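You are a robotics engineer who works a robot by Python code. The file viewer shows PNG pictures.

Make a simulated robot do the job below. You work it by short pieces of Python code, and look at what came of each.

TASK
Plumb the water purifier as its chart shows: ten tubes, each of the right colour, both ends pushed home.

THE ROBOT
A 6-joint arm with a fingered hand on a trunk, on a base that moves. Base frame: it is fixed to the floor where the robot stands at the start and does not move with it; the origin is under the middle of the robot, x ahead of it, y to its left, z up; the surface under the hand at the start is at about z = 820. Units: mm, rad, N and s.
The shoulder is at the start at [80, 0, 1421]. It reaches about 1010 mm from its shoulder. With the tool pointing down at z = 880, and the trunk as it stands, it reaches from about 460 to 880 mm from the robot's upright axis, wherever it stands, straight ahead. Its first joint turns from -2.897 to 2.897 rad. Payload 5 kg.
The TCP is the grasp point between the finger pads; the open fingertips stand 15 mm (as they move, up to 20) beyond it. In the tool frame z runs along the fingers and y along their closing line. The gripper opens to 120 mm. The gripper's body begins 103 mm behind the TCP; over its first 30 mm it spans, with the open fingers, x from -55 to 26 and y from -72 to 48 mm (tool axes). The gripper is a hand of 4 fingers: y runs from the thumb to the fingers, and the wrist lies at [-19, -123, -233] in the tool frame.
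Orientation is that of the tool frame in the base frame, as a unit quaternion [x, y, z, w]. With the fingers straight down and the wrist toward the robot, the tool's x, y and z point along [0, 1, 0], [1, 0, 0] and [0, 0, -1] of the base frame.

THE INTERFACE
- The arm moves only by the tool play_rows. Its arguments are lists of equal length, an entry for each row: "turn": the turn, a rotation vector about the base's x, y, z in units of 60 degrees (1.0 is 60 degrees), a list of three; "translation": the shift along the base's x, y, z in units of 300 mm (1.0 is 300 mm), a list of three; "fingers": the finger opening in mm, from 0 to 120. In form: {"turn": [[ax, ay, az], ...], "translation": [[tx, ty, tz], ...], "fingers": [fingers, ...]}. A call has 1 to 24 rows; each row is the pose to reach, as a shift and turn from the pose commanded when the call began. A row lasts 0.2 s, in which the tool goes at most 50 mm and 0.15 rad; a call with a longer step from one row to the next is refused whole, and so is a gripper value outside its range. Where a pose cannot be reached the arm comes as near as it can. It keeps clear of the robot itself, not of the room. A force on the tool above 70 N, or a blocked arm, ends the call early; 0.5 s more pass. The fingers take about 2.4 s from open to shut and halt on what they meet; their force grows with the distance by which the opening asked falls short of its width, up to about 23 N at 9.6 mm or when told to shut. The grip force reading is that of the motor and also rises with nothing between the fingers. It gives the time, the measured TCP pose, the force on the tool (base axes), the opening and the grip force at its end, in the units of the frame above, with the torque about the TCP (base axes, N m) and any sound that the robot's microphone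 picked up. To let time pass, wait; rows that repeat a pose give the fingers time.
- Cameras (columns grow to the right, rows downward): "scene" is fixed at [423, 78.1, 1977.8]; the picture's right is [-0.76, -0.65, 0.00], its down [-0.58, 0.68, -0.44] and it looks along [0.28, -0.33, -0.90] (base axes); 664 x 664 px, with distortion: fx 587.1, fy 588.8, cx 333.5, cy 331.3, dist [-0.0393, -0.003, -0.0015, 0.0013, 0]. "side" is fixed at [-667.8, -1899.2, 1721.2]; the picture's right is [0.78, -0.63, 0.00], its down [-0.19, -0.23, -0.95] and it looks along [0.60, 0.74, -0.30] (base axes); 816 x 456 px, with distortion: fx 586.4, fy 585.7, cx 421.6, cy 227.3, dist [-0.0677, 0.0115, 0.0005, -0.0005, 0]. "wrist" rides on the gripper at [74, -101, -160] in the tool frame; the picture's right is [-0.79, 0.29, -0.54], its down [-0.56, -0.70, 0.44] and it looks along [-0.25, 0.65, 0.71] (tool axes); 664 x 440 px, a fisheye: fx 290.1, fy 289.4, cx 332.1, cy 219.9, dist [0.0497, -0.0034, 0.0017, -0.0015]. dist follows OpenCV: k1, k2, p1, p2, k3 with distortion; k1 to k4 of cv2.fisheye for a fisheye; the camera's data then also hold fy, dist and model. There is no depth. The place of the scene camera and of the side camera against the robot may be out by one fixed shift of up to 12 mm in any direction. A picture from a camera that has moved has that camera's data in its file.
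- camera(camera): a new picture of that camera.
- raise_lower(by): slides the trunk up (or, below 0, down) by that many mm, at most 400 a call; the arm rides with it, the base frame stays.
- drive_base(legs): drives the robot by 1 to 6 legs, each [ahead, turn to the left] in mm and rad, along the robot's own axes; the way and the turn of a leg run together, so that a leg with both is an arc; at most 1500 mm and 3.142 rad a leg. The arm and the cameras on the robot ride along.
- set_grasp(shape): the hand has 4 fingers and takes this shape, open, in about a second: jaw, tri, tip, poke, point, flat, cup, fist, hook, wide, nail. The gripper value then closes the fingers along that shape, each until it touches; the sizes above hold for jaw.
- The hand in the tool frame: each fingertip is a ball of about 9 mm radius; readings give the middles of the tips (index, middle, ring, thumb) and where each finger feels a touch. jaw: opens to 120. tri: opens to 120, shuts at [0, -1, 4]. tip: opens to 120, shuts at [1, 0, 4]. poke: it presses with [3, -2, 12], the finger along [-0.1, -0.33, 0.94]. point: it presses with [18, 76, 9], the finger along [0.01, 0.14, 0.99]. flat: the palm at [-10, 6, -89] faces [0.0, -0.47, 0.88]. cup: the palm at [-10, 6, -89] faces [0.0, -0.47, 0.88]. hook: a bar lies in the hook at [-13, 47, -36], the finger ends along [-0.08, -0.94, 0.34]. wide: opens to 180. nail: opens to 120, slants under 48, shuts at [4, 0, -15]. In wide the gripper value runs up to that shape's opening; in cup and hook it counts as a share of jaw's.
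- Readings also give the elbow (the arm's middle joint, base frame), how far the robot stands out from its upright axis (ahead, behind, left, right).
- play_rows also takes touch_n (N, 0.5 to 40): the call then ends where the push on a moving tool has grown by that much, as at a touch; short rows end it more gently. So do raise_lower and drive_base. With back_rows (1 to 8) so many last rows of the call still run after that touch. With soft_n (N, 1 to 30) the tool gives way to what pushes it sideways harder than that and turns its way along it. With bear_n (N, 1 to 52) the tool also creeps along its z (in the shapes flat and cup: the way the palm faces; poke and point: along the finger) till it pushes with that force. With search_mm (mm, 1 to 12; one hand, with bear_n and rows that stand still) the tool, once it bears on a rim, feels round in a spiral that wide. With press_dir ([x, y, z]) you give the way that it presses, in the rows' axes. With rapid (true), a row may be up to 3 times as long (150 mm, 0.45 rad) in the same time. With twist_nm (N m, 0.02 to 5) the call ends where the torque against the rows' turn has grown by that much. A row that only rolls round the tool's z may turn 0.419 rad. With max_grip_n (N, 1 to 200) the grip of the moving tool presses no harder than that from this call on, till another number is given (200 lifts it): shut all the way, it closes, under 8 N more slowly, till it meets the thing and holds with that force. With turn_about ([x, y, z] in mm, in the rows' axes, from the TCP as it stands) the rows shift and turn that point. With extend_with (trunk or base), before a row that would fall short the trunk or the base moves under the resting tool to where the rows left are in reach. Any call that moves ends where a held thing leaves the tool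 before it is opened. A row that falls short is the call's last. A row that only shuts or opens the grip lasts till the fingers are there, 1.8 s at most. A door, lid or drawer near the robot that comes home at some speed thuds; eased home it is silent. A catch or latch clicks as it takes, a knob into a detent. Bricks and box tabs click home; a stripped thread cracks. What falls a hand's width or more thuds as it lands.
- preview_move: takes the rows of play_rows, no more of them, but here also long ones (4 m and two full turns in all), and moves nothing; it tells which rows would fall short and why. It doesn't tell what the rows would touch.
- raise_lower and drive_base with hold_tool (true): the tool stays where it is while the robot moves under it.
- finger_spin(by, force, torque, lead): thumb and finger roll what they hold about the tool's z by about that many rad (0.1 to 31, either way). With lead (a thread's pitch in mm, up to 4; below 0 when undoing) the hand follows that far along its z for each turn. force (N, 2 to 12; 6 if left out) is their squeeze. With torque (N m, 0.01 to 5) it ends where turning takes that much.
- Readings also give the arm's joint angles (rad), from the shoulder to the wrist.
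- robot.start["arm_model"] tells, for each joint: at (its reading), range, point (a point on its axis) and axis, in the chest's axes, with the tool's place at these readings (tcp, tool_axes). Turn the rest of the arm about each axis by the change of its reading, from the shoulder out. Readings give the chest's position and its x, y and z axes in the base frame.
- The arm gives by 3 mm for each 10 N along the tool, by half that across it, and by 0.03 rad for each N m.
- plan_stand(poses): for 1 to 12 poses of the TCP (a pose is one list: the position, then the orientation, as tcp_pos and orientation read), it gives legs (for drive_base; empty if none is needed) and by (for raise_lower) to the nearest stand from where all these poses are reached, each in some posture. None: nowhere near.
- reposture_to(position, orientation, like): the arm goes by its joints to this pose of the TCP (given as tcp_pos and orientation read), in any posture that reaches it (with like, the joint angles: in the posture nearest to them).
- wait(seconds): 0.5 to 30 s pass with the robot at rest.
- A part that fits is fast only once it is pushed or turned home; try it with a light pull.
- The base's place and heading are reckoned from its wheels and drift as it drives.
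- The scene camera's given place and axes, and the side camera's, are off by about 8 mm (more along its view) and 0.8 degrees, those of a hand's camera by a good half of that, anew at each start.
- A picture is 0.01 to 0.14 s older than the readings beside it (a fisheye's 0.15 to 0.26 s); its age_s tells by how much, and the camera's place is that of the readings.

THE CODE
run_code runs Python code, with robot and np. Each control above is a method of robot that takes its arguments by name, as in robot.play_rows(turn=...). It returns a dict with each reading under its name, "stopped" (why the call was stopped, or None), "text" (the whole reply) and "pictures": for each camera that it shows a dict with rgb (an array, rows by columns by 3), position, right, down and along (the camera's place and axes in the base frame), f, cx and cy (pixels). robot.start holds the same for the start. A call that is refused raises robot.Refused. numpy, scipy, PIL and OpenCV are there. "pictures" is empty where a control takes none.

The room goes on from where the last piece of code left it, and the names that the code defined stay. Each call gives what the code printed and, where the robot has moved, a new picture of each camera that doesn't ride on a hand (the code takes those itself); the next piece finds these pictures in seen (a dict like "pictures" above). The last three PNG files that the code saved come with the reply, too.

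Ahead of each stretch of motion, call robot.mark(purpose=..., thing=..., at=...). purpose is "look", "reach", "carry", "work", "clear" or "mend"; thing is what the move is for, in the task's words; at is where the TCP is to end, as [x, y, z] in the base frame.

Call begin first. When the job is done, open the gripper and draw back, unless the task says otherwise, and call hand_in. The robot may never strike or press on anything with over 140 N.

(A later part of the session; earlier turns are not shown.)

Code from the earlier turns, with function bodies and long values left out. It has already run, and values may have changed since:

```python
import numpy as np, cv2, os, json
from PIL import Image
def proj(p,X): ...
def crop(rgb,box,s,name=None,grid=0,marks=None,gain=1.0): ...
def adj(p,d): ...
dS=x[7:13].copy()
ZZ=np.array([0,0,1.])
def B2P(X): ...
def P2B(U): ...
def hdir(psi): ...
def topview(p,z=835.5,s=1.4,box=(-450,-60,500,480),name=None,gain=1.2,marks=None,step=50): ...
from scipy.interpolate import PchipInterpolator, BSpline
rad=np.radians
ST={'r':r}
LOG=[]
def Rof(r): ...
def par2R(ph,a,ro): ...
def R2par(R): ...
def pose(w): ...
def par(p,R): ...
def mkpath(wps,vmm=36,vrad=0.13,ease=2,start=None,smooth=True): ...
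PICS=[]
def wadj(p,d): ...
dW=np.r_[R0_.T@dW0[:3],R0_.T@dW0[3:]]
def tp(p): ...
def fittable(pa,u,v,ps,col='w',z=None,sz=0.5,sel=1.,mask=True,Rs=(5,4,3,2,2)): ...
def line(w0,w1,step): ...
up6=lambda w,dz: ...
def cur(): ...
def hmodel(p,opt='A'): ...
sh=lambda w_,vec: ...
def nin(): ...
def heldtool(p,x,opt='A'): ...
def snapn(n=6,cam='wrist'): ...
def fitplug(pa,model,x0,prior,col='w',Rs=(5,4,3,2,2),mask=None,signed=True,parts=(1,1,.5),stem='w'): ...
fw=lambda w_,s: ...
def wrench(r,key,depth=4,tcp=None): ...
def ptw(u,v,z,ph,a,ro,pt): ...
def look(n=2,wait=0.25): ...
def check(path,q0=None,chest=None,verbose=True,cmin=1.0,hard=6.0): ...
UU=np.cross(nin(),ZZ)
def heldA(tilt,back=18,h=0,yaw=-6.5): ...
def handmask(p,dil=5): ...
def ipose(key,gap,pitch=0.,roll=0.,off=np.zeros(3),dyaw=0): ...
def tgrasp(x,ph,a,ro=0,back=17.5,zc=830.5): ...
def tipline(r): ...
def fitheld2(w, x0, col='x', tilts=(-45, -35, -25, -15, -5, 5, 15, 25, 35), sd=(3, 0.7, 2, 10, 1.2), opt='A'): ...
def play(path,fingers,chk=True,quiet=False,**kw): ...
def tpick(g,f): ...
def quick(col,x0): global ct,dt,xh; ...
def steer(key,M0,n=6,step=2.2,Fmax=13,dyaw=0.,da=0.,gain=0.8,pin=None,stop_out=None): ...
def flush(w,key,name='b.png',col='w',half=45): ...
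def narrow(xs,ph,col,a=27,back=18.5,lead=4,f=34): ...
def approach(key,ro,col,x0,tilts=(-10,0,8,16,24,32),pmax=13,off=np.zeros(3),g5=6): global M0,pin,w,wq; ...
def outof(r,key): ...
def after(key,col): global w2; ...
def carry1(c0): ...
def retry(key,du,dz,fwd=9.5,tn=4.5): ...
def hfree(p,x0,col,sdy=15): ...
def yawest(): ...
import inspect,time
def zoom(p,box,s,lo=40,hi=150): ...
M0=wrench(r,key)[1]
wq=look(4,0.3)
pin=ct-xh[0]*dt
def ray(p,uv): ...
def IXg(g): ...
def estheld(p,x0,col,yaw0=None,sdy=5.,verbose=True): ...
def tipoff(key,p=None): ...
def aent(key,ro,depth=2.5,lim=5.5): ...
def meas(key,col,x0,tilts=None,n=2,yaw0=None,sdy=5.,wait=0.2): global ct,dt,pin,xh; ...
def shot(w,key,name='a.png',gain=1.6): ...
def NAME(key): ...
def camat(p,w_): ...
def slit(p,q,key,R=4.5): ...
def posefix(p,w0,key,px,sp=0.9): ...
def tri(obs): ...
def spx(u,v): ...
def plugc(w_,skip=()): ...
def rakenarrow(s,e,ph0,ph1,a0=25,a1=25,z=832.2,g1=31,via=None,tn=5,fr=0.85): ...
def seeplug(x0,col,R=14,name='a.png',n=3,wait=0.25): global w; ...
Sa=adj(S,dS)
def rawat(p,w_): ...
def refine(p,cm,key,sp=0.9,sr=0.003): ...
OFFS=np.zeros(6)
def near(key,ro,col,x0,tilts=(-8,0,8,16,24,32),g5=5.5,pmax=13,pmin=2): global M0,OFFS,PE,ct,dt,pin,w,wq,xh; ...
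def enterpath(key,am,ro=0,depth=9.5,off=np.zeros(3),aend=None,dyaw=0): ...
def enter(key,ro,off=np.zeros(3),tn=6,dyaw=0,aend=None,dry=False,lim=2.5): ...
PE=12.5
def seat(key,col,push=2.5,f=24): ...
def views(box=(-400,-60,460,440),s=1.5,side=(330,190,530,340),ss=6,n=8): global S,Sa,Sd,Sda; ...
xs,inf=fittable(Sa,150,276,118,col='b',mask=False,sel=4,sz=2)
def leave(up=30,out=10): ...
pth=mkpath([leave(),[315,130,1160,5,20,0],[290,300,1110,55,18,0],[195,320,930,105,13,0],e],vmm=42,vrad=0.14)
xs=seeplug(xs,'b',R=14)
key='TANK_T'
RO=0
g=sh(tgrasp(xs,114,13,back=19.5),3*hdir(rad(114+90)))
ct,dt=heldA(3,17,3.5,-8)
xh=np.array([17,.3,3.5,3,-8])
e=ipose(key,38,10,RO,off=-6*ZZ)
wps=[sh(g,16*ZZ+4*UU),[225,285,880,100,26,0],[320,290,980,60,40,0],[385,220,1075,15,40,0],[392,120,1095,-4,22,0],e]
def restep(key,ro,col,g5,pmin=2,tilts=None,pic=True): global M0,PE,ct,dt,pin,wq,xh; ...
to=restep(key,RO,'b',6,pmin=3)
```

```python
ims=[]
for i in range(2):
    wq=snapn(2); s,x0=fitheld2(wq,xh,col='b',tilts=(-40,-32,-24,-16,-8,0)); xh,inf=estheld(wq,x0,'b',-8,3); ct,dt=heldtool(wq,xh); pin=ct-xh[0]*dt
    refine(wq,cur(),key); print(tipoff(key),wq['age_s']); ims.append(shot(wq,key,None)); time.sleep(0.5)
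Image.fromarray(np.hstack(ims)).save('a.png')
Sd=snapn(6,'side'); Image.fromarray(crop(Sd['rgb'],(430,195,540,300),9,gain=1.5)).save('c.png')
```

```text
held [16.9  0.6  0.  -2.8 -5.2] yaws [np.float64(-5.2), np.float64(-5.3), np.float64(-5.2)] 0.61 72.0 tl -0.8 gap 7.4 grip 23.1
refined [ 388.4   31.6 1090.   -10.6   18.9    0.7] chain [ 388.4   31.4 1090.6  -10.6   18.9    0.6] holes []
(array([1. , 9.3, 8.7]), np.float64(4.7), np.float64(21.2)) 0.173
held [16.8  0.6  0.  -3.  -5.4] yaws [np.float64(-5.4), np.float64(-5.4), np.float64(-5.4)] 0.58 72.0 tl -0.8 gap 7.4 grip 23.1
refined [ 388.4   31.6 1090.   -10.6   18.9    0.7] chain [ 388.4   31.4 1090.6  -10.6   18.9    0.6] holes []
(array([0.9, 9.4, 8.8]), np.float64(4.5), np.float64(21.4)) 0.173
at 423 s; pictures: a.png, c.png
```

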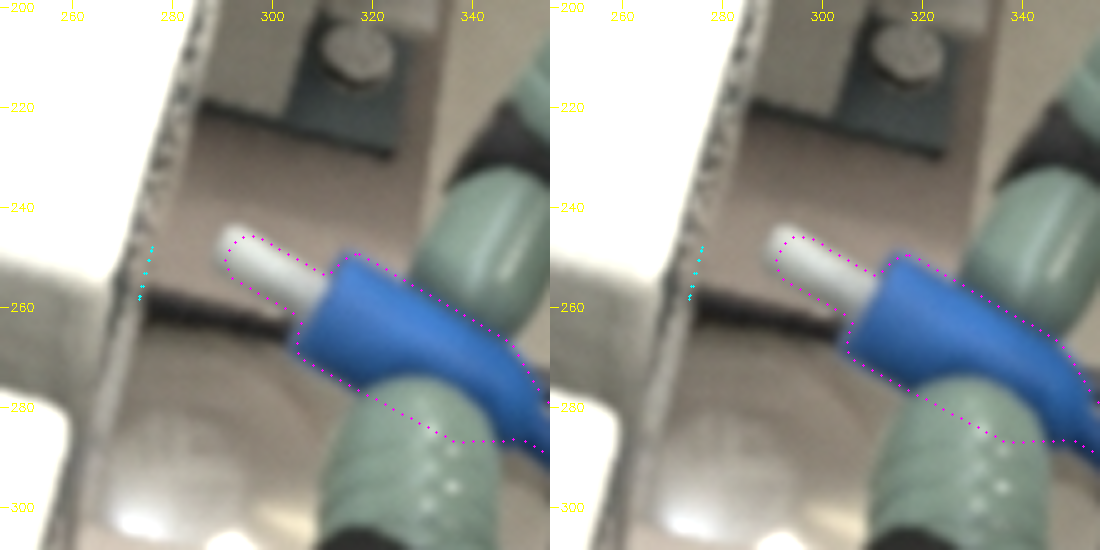

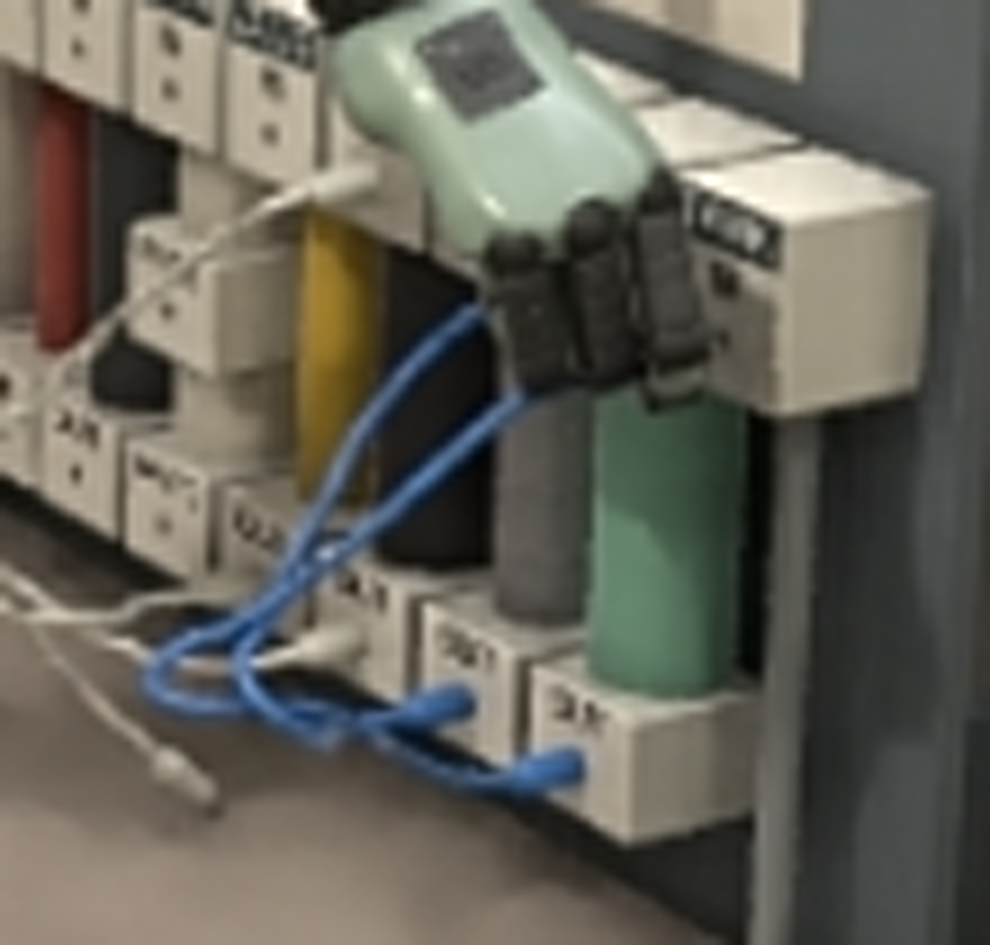

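```python
xh[0]+=0.4; ct,dt=heldtool(wq,xh); pin=ct-xh[0]*dt; PE=21.0
d=enter(key,RO,dyaw=-2,aend=15,tn=7); after(key,'b')
```

```text
t425.6 at [ 390.5   23.9 1081.5   -7.6   17.8    2.1] F [ 0.2  4.5 -1.8] gap 7.3 grip 22.8 tips [4.7, 12.6, -15.5] [2.8, -14.3, -16.7] touch [[5.5, 6.3, -14.7], None, None, [2.5, -9.7, -16.1]] STOP stopped in row 10: the force on the tool changed by as much as was asked; the commanded pose now lies on the r {'stops so far': '1, the hardest at 90 N'}
F [-4.5 -0.2 -1.8] M [-17.5 -63.   30. ] out 31.7 depth -0.7
true [ 389.7   24.7 1080.9   -7.5   18.     2.2] cmd [ 390.5   23.9 1081.5   -7.6   17.8    2.1] holes 0
pinch-hole (right,out,up) [  0.9  32.5 -12.6] tipline 4.0
at 426 s; pictures: scene, side, b.png
```

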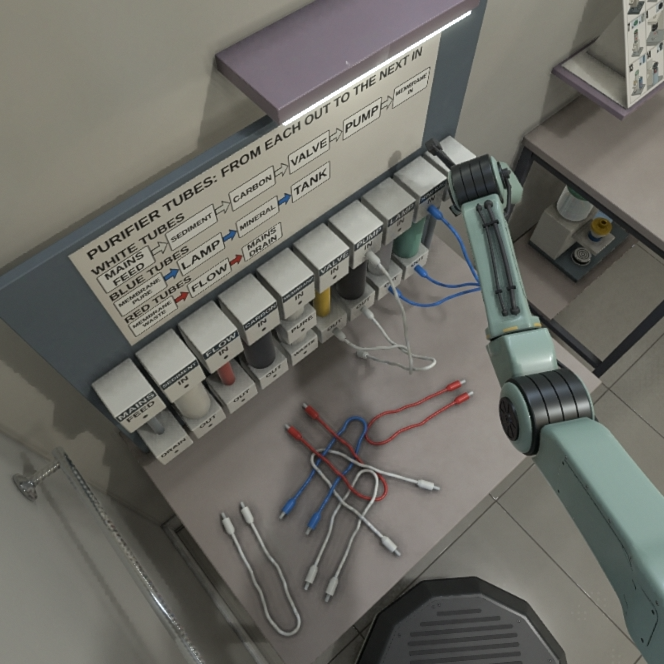

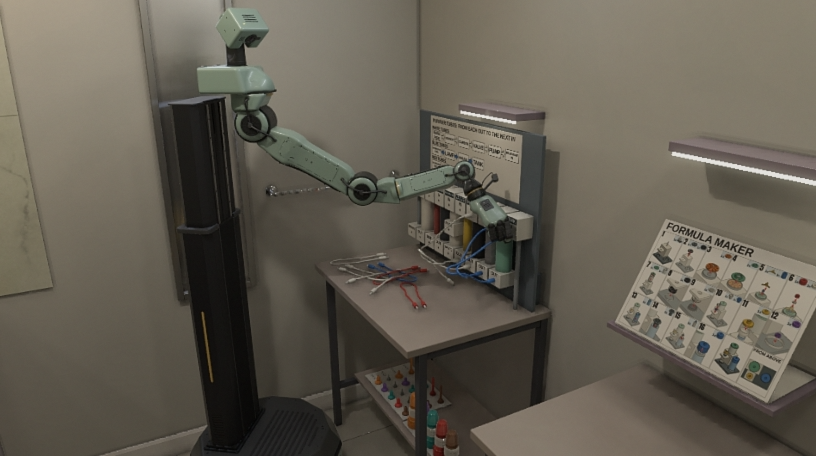

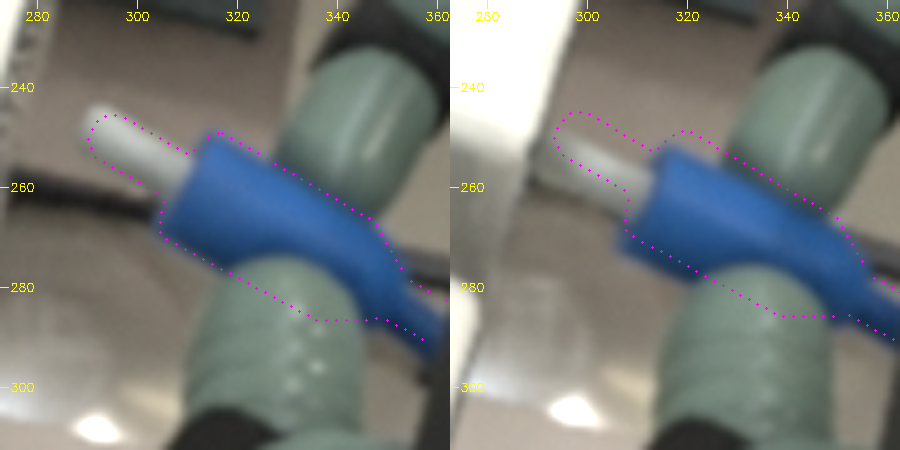

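```python
w2=snapn(4); rd=np.r_[B2P(w2['r']['tcp_pos']),R2par(Rof(w2['r']))]; tr=refine(w2,rd+OFFS,key); print('OFFS',OFFS.round(1), par(*tp(w2)).round(1))
pa=wadj(w2,dW); f=hmodel(w2); ims=[]
for yw in (-14,-11,-8,-5):
    x0=np.array([17,0.,0,2+(yw+8)*1.6,yw])
    x,inf=fitplug(pa,f,x0,lambda x:1.5*(x-x0)/np.array([3,0.5,2,25,.1]),col='b',stem='g',mask=handmask(w2,3),Rs=(4,3,2,2),parts=(.7,1,.0))
    ct,dt=heldtool(w2,x); print(x.round(1),inf['rms'],inf['W'],tipoff(key,tr))
xh,inf=estheld(w2,[17,0,0,0,-9],'b'); ct,dt=heldtool(w2,xh); print(tipoff(key,tr)); shot(w2,key)
for i in range(3):
    r=robot.camera(camera='wrist'); print({k:r[k] for k in r if k in('wrist_force','ft_torque','tcp_pos')})
for l in LOG[-5:]: print(l['time'],wrench(l,key,depth=0))
```

```text
refined [ 389.7   22.8 1081.1   -7.5   17.9    2.1] chain [ 390.5   23.1 1081.9   -7.6   17.8    2.1] holes []
OFFS [-0.  -0.8  0.4  0.1 -0.  -0. ] [ 391.6   22.7 1080.9   -7.4   18.     2. ]
[ 15.9  -0.1   1.1  -3.7 -14. ] 0.52 65.0 (array([-2.6,  2.7, -2.5]), np.float64(-6.4), np.float64(20.9))
[ 15.7  -0.1   1.1   1.1 -11. ] 0.52 67.0 (array([-1. ,  2. , -4.9]), np.float64(-3.4), np.float64(16.6))
[15.8 -0.1  1.2  5.9 -8. ] 0.49 70.0 (array([ 0.5,  1.4, -7.3]), np.float64(-0.4), np.float64(12.1))
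[16.1 -0.1  1.2 10.9 -5. ] 0.47 69.0 (array([ 2. ,  0.8, -9.9]), np.float64(2.6), np.float64(7.1))
held [15.9 -0.5  0.7  5.9 -7.7] yaws [np.float64(-7.7), np.float64(-7.7), np.float64(-7.7)] 0.47 69.0 tl 4.0 gap 7.3 grip 22.8
(array([ 0.3,  1.3, -6.8]), np.float64(-0.1), np.float64(12.0))
{}
{}
{}
410.6 (array([ 0.2, -0.5,  2.5]), array([457., 564.,  33.]))
415.1 (array([-0. , -0.4,  0. ]), array([-23., -51., -21.]))
418.2 (array([ 0.1,  0.9, -0.1]), array([ 23.,  16., -47.]))
421.9 (array([-0.8,  0.5, -0.1]), array([ 18.,  22., -29.]))
425.6 (array([-4.5, -0.2, -1.8]), array([  3., -37., -12.]))
at 431 s; pictures: a.png
```

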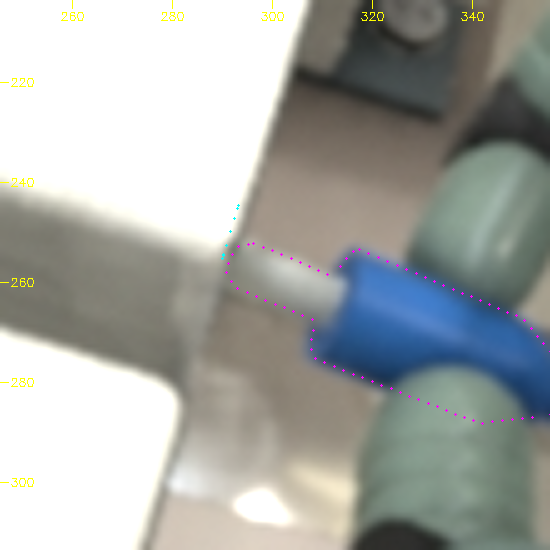

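```python
def remeas(key,col,yaw0=None,sdy=3):
    global wq,xh,ct,dt,pin
    time.sleep(0.15); wq=snapn(2); xh,inf=estheld(wq,xh,col,xh[4] if yaw0 is None else yaw0,sdy); ct,dt=heldtool(wq,xh); pin=ct-xh[0]*dt
    ST['cmd']=refine(wq,cur(),key); to=tipoff(key); print('tip',to); return to
c0=tr.copy(); ST['cmd']=c0; F=-4.5
robot.mark(purpose='mend',thing=NAME(key),at=P2B(fw(c0,12)[:3]).tolist())
r=play([sh(c0,-3.2*nin()+1*ZZ),sh(c0,-4.2*nin()+5.8*ZZ)],0,chk=False); M0=wrench(r,key)[1]
to=remeas(key,'b'); shot(wq,key)
if abs(to[0][2])<4 and to[2]<22:
    PE=max(to[2],2); d=enter(key,RO,dyaw=0,aend=15,tn=7); after(key,'b')
```

```text
t431.8 at [ 389.3   25.  1086.2   -7.5   17.8    2. ] F [-0.2 -0.1  0. ] gap 7.1 grip 22.2 tips [5.9, 11.8, -15.0] [1.2, -14.7, -17.2] touch [[5.1, 5.9, -15.2], None, None, [1.9, -8.0, -14.9]] {'stops so far': '1, the hardest at 90 N'}
held [16.6  0.   1.1  5.7 -7.1] yaws [np.float64(-7.2), np.float64(-7.1), np.float64(-7.1)] 0.56 74.0 tl 10.1 gap 7.1 grip 22.2
refined [ 389.1   25.5 1086.5   -7.4   17.9    2. ] chain [ 389.7   27.  1086.9   -7.5   17.9    2.1] holes []
tip (array([-0.2,  3.5, -1.6]), np.float64(0.4), np.float64(12.3))
t434.7 at [ 389.9   21.3 1090.6   -7.5   16.1    1.6] F [-0.2  2.9 -0.4] gap 7.1 grip 22.8 tips [5.9, 11.8, -15.0] [1.2, -14.7, -17.2] touch [[4.5, 6.1, -14.6], None, None, [2.1, -7.1, -14.7]] STOP stopped in row 11: the force on the tool changed by as much as was asked; the commanded pose now lies on the r {'stops so far': '1, the hardest at 90 N'}
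F [-2.9  0.2 -0.4] M [-34.  70. -24.] out 28.7 depth 1.7
true [ 389.1   20.3 1089.7   -7.1   16.3    1.6] cmd [ 389.9   21.3 1090.6   -7.5   16.1    1.6] holes 0
pinch-hole (right,out,up) [-0.5 27.8 -3.8] tipline 10.1
at 435 s; pictures: scene, side, a.png, b.png
```

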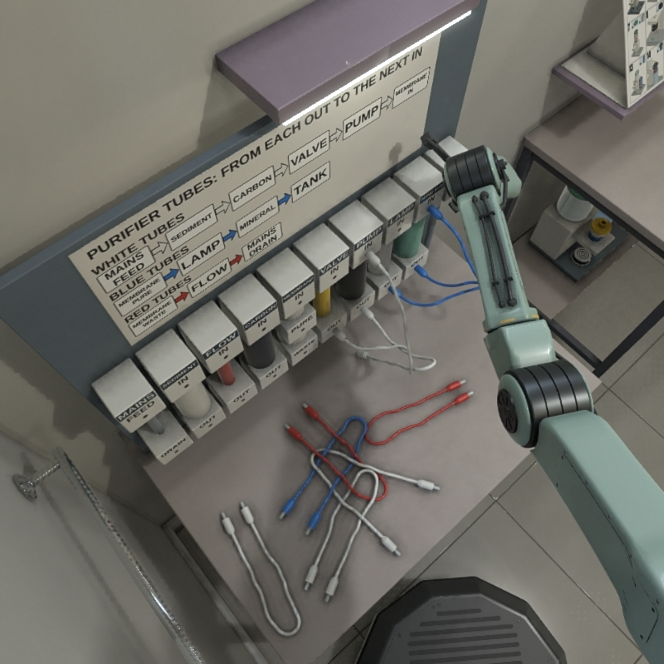

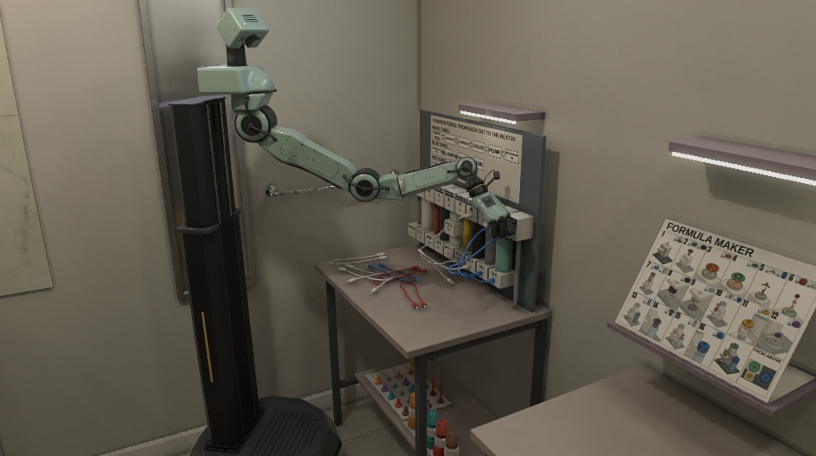

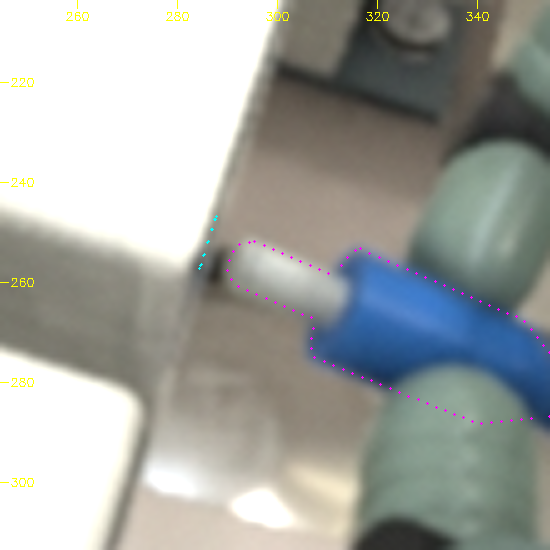

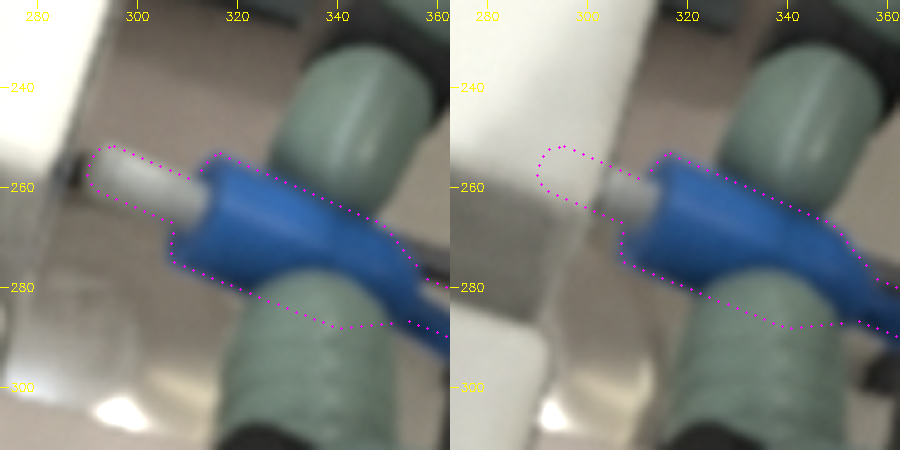

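```python
c0=cur(); r=play([sh(c0,1.0*nin()+2.2*ZZ),sh(c0,2.8*nin()+4.4*ZZ)],0,chk=False); F,M=wrench(r,key); print(F,M-M0,outof(r,key))
r=steer(key,M0,n=8,step=2.5,Fmax=18,pin=pin,stop_out=14.5)
if r.get('heard'): r=seat(key,'b')
```

```text
t435.4 at [ 389.7   19.6 1093.2   -7.4   16.     1.6] F [ 0.3  7.3 -2.6] gap 7.0 grip 23.1 tips [5.9, 11.8, -15.0] [1.2, -14.7, -17.2] touch [[4.5, 5.7, -14.6], None, None, [1.0, -7.5, -14.9]] {'stops so far': '1, the hardest at 90 N'}
[-7.3 -0.3 -2.6] [-24.  24.  17.] 27.0
t436.0 du 0.2 dz 0.3 s 2.5 -> F [-9.2  0.9 -2. ] M [-10.  56. -86.] out 23.5 gap 7.0 grip 22.8 tl 13 
t436.4 du -1.1 dz 0.7 s 2.5 -> F [-10.1  -0.3  -2.7] M [-35.  99. -56.] out 23.3 gap 7.0 grip 22.9 tl 13 
t437.0 du -0.7 dz 1.2 s 2.5 -> F [-12.3  -0.5  -2.5] M [-19.  72. -10.] out 20.3 gap 7.6 grip 23.0 tl 10 
t437.7 du -0.1 dz 1.0 s 2.5 -> F [-9.7 -1.7 -1.6] M [-52.  81. -18.] out 17.1 gap 7.6 grip 23.2 tl 10 snap
t438.2 at [ 389.5    9.3 1095.4   -7.5   16.     1.7] F [ 1.  11.4 -1.7] gap 7.6 grip 23.5 tips [5.9, 11.8, -15.0] [1.0, -14.9, -17.1] touch [[5.2, 6.1, -14.2], None, None, [2.1, -8.4, -14.8]] {'stops so far': '1, the hardest at 90 N'}
t438.8 at [ 388.5   11.4 1096.5   -7.2   16.     1.7] F [ 2.4 -3.7 -0.9] gap 7.2 grip 23.2 tips [5.9, 11.8, -15.0] [3.3, -14.8, -17.3] touch [[5.2, 5.9, -14.5], None, None, [2.8, -7.7, -14.8]] {'stops so far': '1, the hardest at 90 N'}
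t439.5 at [ 388.9   12.9 1098.6   -7.2   16.1    1.6] F [ 0.1 -0.7  0.8] gap 9.3 grip 0.0 tips [5.7, 12.9, -14.5] [3.1, -16.8, -17.2] touch [[3.8, 5.7, -11.6], None, None, [2.7, -7.8, -13.7]] {'stops so far': '1, the hardest at 90 N'}
t440.2 at [ 389.1   12.7 1097.4   -7.4   16.1    1.6] F [-0.3  0.  -0.5] mean [ 0.2  0.  -0.2] gap 24.4 grip 0.0 tips [3.7, 20.3, -14.7] [2.1, -22.9, -16.7] {'stops so far': '1, the hardest at 90 N'}
TANK_T pushed -11.4 pulled 3.7 out at pull 17.8
at 440 s; pictures: scene, side
```

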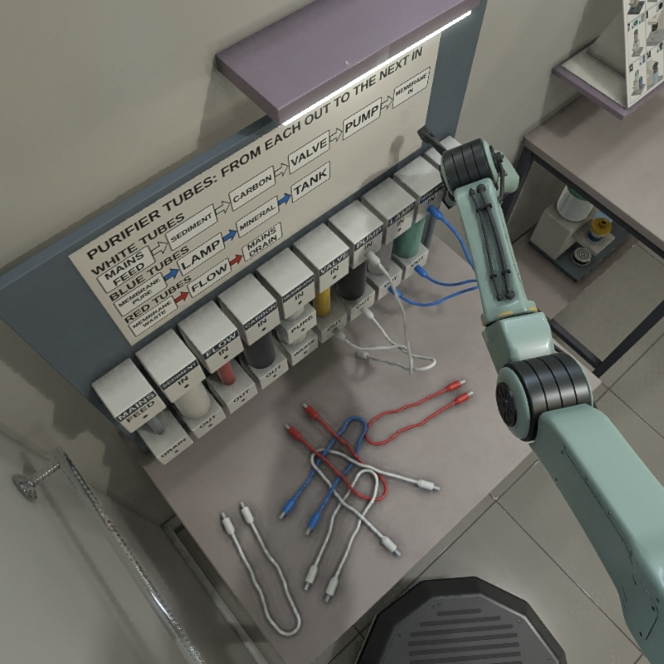

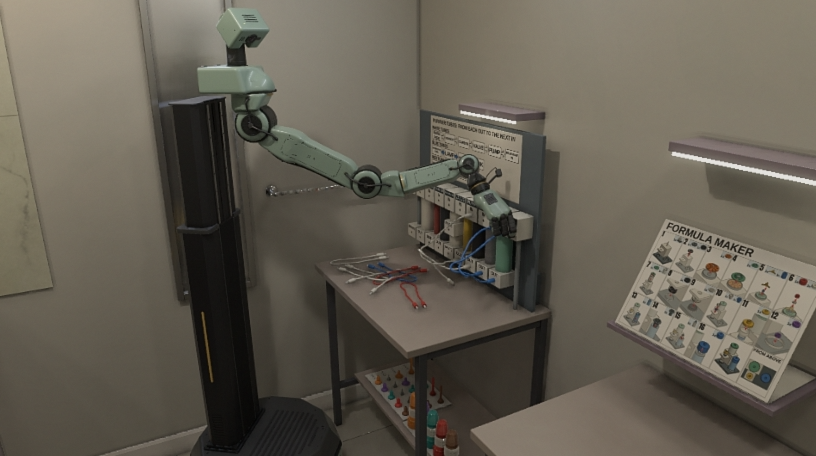

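```python
w=look(3); flush(w,key,col='b',name='a.png')
views((-400,-20,300,430),1.9,(330,215,500,320),7,n=12)
```

```text
true [ 388.4   12.9 1096.6   -7.3   16.1    1.7] cmd [ 388.7   15.2 1097.8   -7.5   16.1    1.6] holes 0
TANK_T shoulder stands out by 1.3 [-0.5  1.3 -0.4 -1.8  1.1] 0.46 48.0
at 440 s; pictures: a.png, b.png, c.png
```

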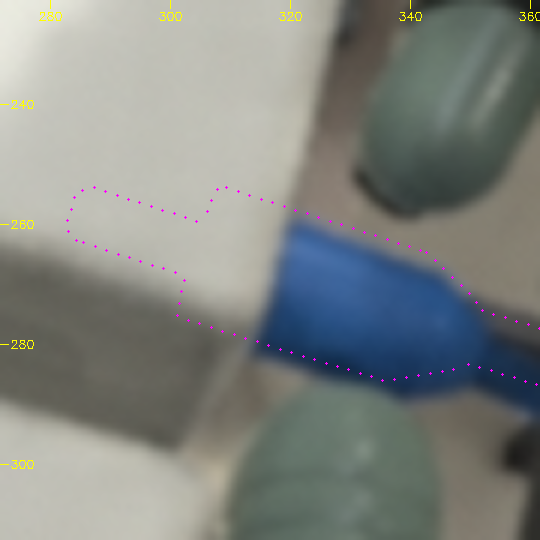

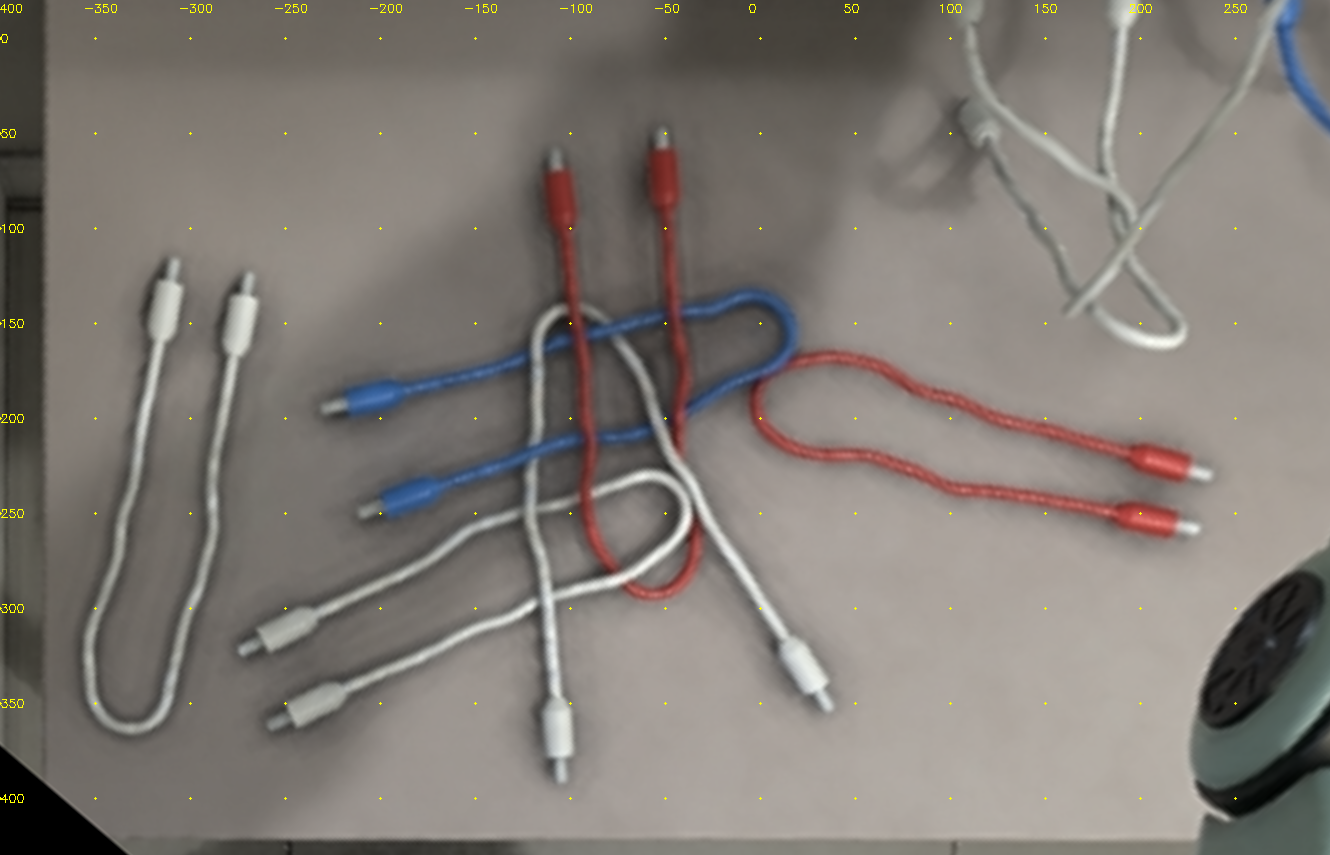

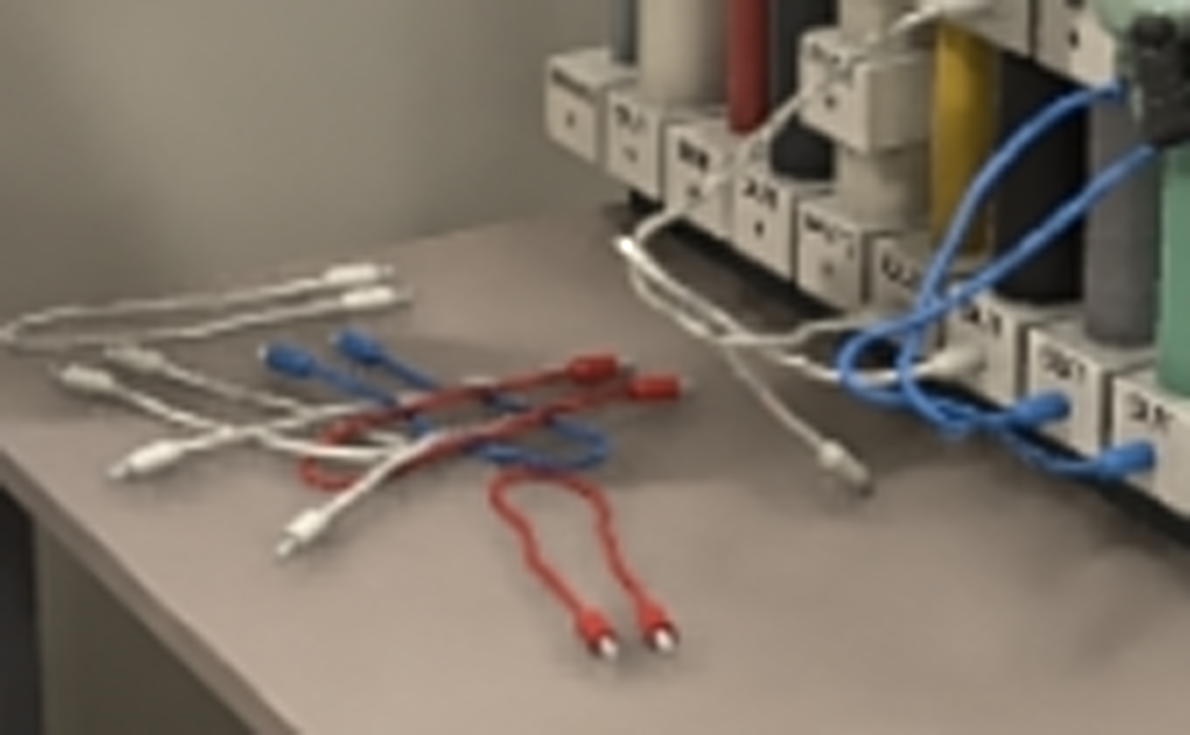

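```python
S=snapn(20,'scene'); Sa=adj(S,dS); topview(Sa,z=830,s=6,box=(-150,120,40,320),name='a.png',gain=1.35,step=50)
cand=[p for p in PICS if abs(p['r']['time']-317.3)<0.2][-1]
Image.fromarray(crop(cand['rgb'],(160,60,350,200),6,gain=1.5)).save('b.png')
```

```text
at 440 s; pictures: a.png, b.png
```

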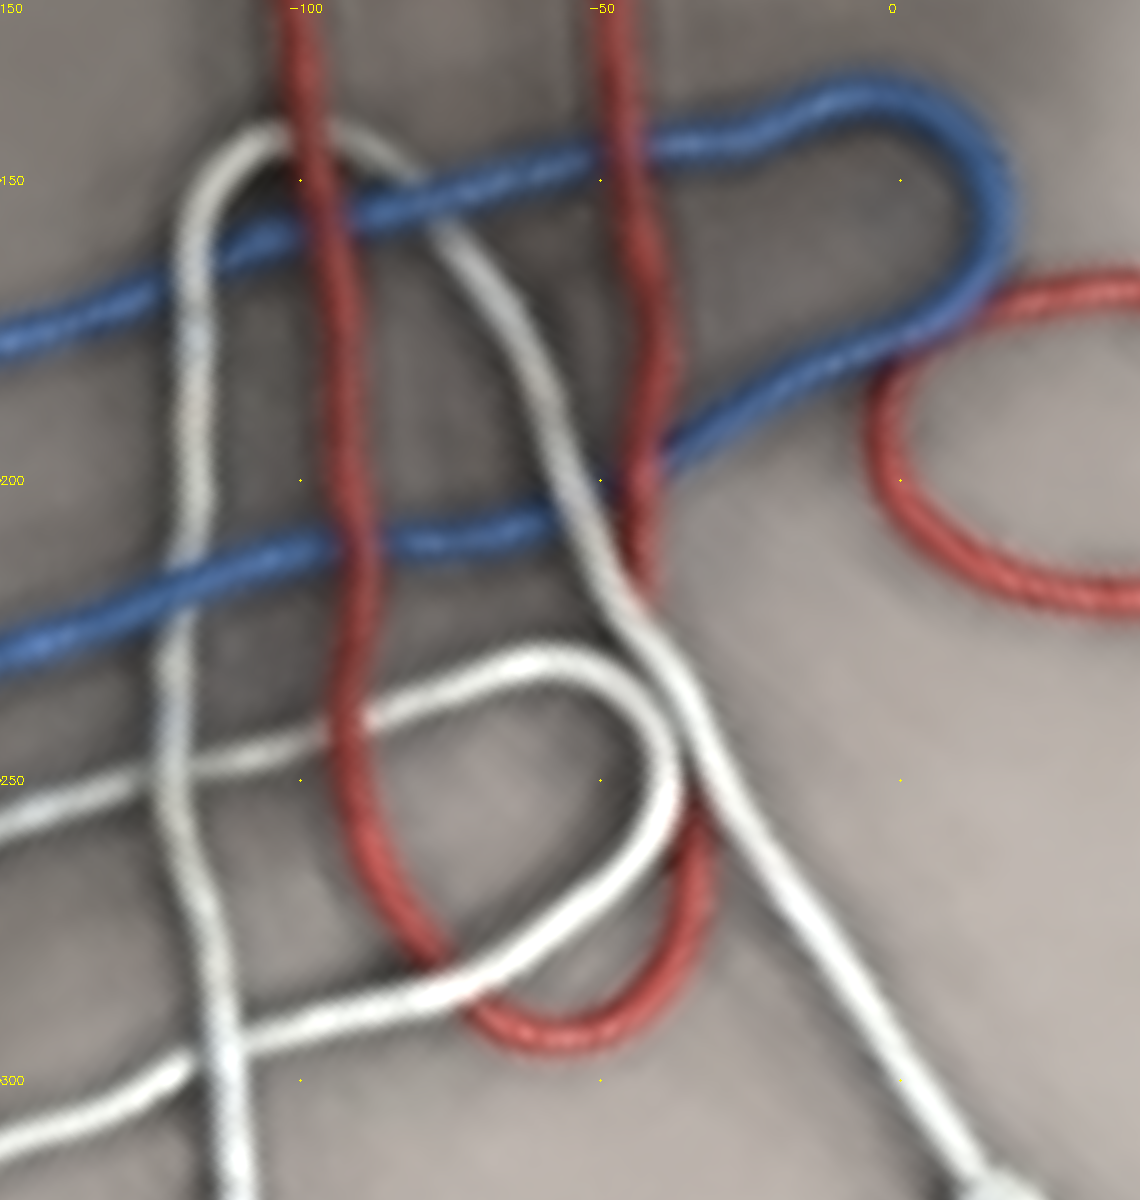

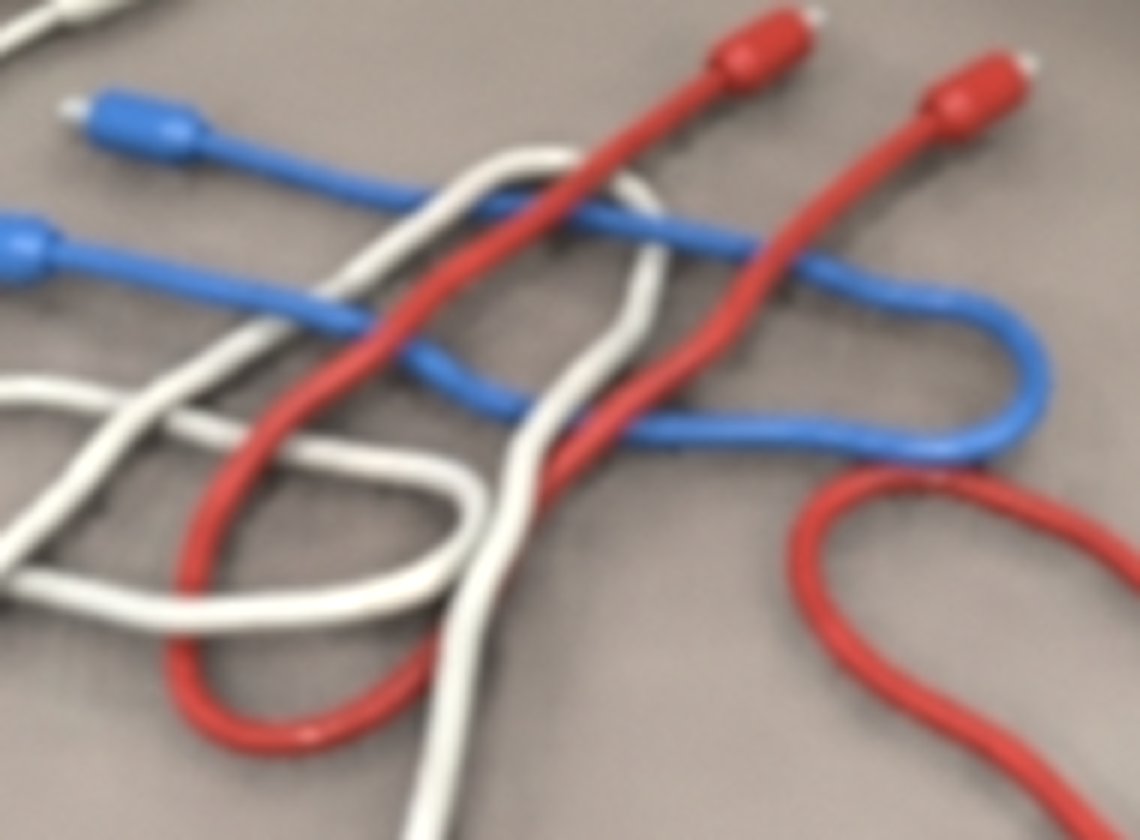

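```python
def trail(pts,wts,pinp,path,step=4):
    pts=np.array(pts,float); pinp=np.array(pinp,float); rel=pts-pinp; th=0; P=pinp.copy(); out=[]
    path=np.array(path,float); k=2; kn=np.r_[np.zeros(k),np.linspace(0,1,len(path)+1-k+1),np.ones(k)]; D=BSpline(kn,np.r_[[pinp],path],k)(np.linspace(0,1,200))
    from scipy.optimize import minimize_scalar
    for q in D[1:]:
        Rm=np.array([[np.cos(th),-np.sin(th)],[np.sin(th),np.cos(th)]]); r_=rel@Rm.T; dq=q-P; pr=np.c_[-r_[:,1],r_[:,0]]
        d=minimize_scalar(lambda a:(wts*np.sqrt(((dq+a*pr)**2).sum(1)+1e-6)).sum(),bounds=(-.2,.2),method='bounded').x
        vel=dq+d*pr; F=(wts[:,None]*vel/np.linalg.norm(vel,axis=1)[:,None]).sum(0); ax=-r_[wts>wts.min()*2].mean(0); ax/=np.linalg.norm(ax)
        th+=d; P=q; out.append((q,P+r_,np.degrees(np.arccos(F@ax/np.linalg.norm(F)))))
    return out
def poly(p,n=24):
    p=np.array(p,float); s=np.r_[0,np.cumsum(np.linalg.norm(np.diff(p,axis=0),axis=1))]; t=np.linspace(0,s[-1],n); return np.c_[np.interp(t,s,p[:,0]),np.interp(t,s,p[:,1])]
R1c=poly([(212,225),(150,206),(100,190),(45,168),(12,172),(-2,192),(15,217),(60,220),(100,236),(203,254)]); wt=np.ones(24); wt[[0,-1]]=5
pathA=[(22,260),(50,370),(170,412),(320,405),(428,368)]
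o=trail(R1c,wt,(14,194),pathA)
im=topview(Sa,z=828,s=1.6,box=(-150,60,470,470))
for q,X,ang in o[::22]+[o[-1]]:
    cv2.polylines(im,[((X-[-150,60])*1.6).astype(np.int32)],False,(255,0,255),1); print(q.round(0),X[[0,-1]].round(0).tolist(),round(ang))
Image.fromarray(im).save('a.png')
```

```text
[ 14. 197.] [[212.0, 228.0], [203.0, 257.0]] 154
[ 23. 253.] [[221.0, 222.0], [221.0, 252.0]] 126
[ 33. 304.] [[215.0, 219.0], [224.0, 248.0]] 42
[ 51. 349.] [[204.0, 220.0], [220.0, 246.0]] 79
[ 87. 381.] [[202.0, 217.0], [224.0, 238.0]] 142
[139. 399.] [[200.0, 209.0], [227.0, 222.0]] 139
[198. 408.] [[196.0, 208.0], [226.0, 212.0]] 89
[263. 407.] [[193.0, 219.0], [222.0, 213.0]] 35
[339. 394.] [[199.0, 250.0], [224.0, 233.0]] 22
[428. 368.] [[241.0, 296.0], [256.0, 270.0]] 14
[428. 368.] [[241.0, 296.0], [256.0, 270.0]] 14
at 440 s; pictures: a.png
```

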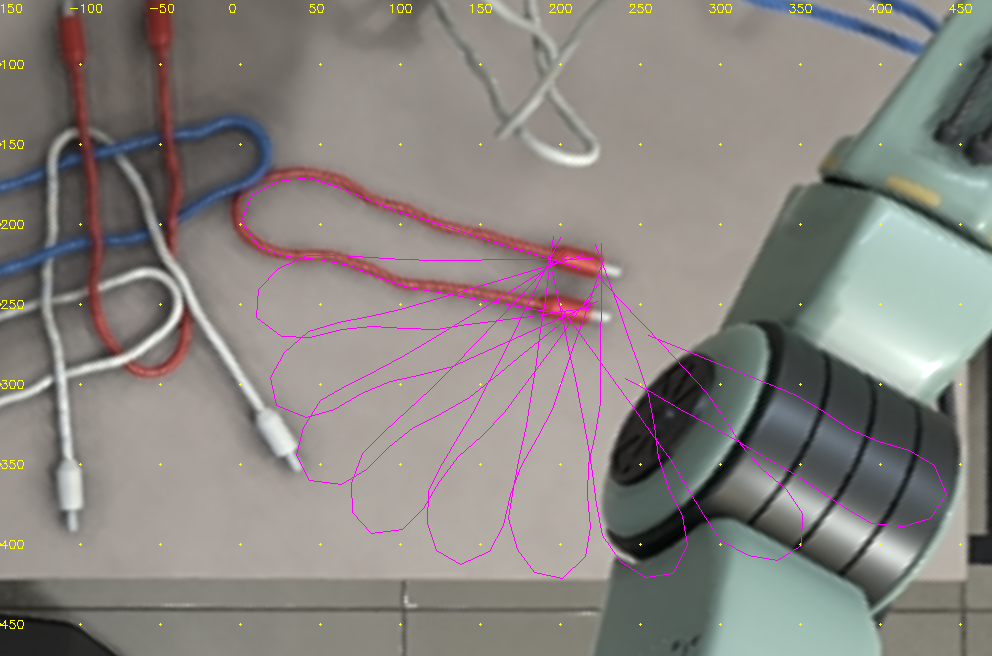

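```python
def ixp(u,v,z,ph,a=20,ro=16): return ptw(u,v,z,ph,a,ro,IXg(70))
e=ixp(20,195,852,12)
pth=mkpath([leave(),[385,140,1165,-3,18,2],[300,320,1120,5,20,8],[20,290,1020,12,20,14],ixp(20,205,900,12),e],vmm=46,vrad=0.14); check(pth); print(len(pth))
SA=[ixp(22,260,830.3,8),ixp(50,372,830.3,2),ixp(170,410,830.3,8),ixp(320,408,830.3,20),ixp(428,398,830.3,28)]
check(mkpath(SA,vmm=26,start=ixp(20,195,830.3,12)))
robot.mark(purpose='reach',thing='bend of the red tube that lies the wrong way round',at=P2B(ixp(20,195,830,12)[:3]).tolist())
r=play(pth,np.interp(np.arange(len(pth)),[0,6,16],[24,24,70]),quiet=True)
w=look(3); t,R=pose(w['true']); T=np.array(w['r']['fingertips']); ix=t+R@T[0]; print(B2P(ix).round(1))
Image.fromarray(crop(w['rgb'],(220,140,440,360),4,gain=1.4,marks=[proj(w['cam'],ix*[1,1,0]+[0,0,823])[0]])).save('a.png')
```

```text
rows 20 ik True margin (0.08, 4, 9) hard (42.5, 9, 'front', 0) fingers (19.3, 14, 'front', 0) dq 0.22 q_end [ 0.18 -0.01  1.82 -0.3  -1.44  1.46]
20
rows 24 ik True margin (0.45, 2, 8) hard (68.1, 11, 'table', 6) fingers (19.9, 16, 'table', 23) dq 1.00 q_end [ 1.39  0.26  1.41  0.35 -1.34 -0.03]
t444.7 at [-19.1 201.3 867.2  12.2  20.   15.7] F [0.4 0.5 0.3] gap 70.8 grip 0.0 tips [-0.1, 43.4, 3.0] [0.5, -45.2, 2.5] {'stops so far': '1, the hardest at 90 N'}
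true [-19.8 202.  865.3  12.5  20.3  15.5] cmd [-20.4 204.9 866.7  12.   20.   16. ] holes 2
[ 20.1 192.2 851. ]
at 445 s; pictures: scene, side, a.png
```

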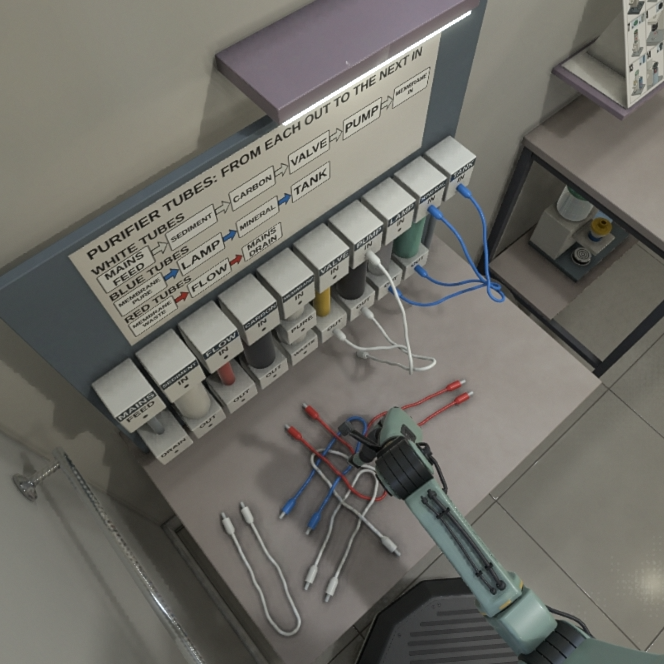

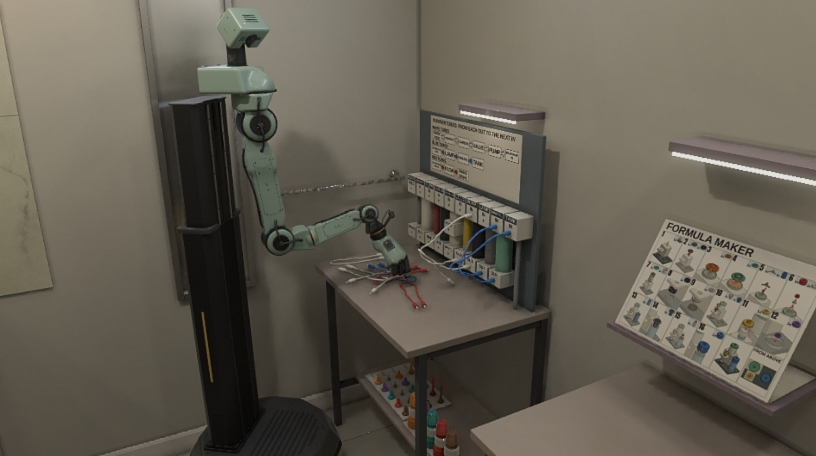

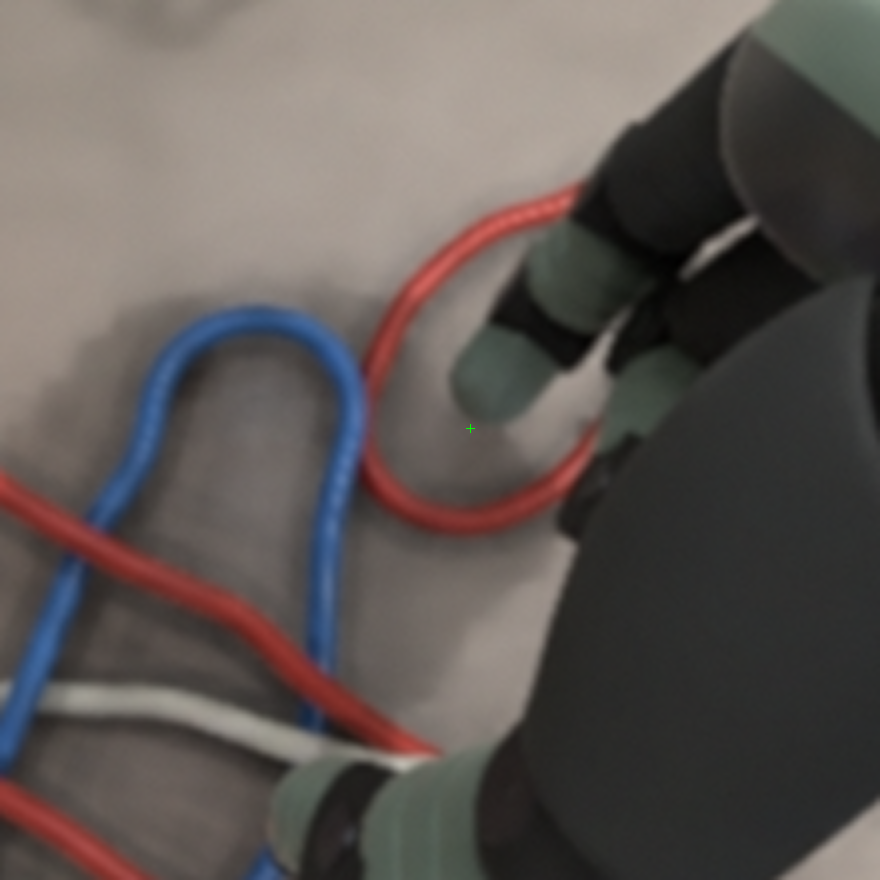

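```python
ST['cmd']=w['true'].copy()
a0=ixp(19,196,836,12); a1=ixp(18,198,830.3,12)
r=play(np.r_[mkpath([a0],vmm=9,ease=1),line(a0,a1,3)],70,touch_n=3,chk=False)
robot.mark(purpose='work',thing='turn the red tube round on the table',at=P2B(SA[-1][:3]).tolist())
P=mkpath(SA,vmm=23); r=play(P[:12],70,chk=False); t,R=pose(np.r_[B2P(r['tcp_pos']),R2par(Rof(r))]); print(B2P(t+R@np.array(r['fingertips'][0])).round(1))
r=play(P[12:],70,chk=False); t,R=pose(np.r_[B2P(r['tcp_pos']),R2par(Rof(r))]); print(B2P(t+R@np.array(r['fingertips'][0])).round(1))
views((-400,-20,470,440),1.5,None)
```

```text
t446.3 at [-22.7 207.5 847.6  11.5  19.6  16.1] F [-0.1 -0.5  0.6] gap 70.8 grip 0.1 tips [-0.1, 43.4, 3.0] [0.5, -45.2, 2.5] {'stops so far': '1, the hardest at 90 N'}
t448.1 at [ -3.9 324.1 846.2   4.7  19.9  16.3] F [-0.  -0.1  1.8] gap 70.8 grip 0.0 tips [-0.2, 43.0, 2.4] [0.5, -45.2, 2.5] touch [[-7.1, 46.6, 13.3], None, None, None] {'out of reach, approached as far as the arm can': "row 7 (row 7: the arm would meet the robot's body; short by 19.0 mm and 0.017 rad)", 'stops so far': '1, the hardest at 90 N'}
[ 36.6 320.2 831.9]
t448.7 at [ -1.3 325.3 845.7   4.8  19.8  16.4] F [-0.3  0.5  1.3] gap 70.8 grip 0.2 tips [-0.2, 43.0, 2.4] [0.5, -45.2, 2.5] {'out of reach, approached as far as the arm can': "row 1 (row 1: the arm would meet the robot's body; short by 20.0 mm and 0.017 rad)", 'stops so far': '1, the hardest at 90 N'}
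[ 39.1 321.3 831.3]
at 449 s; pictures: scene, side, b.png
```

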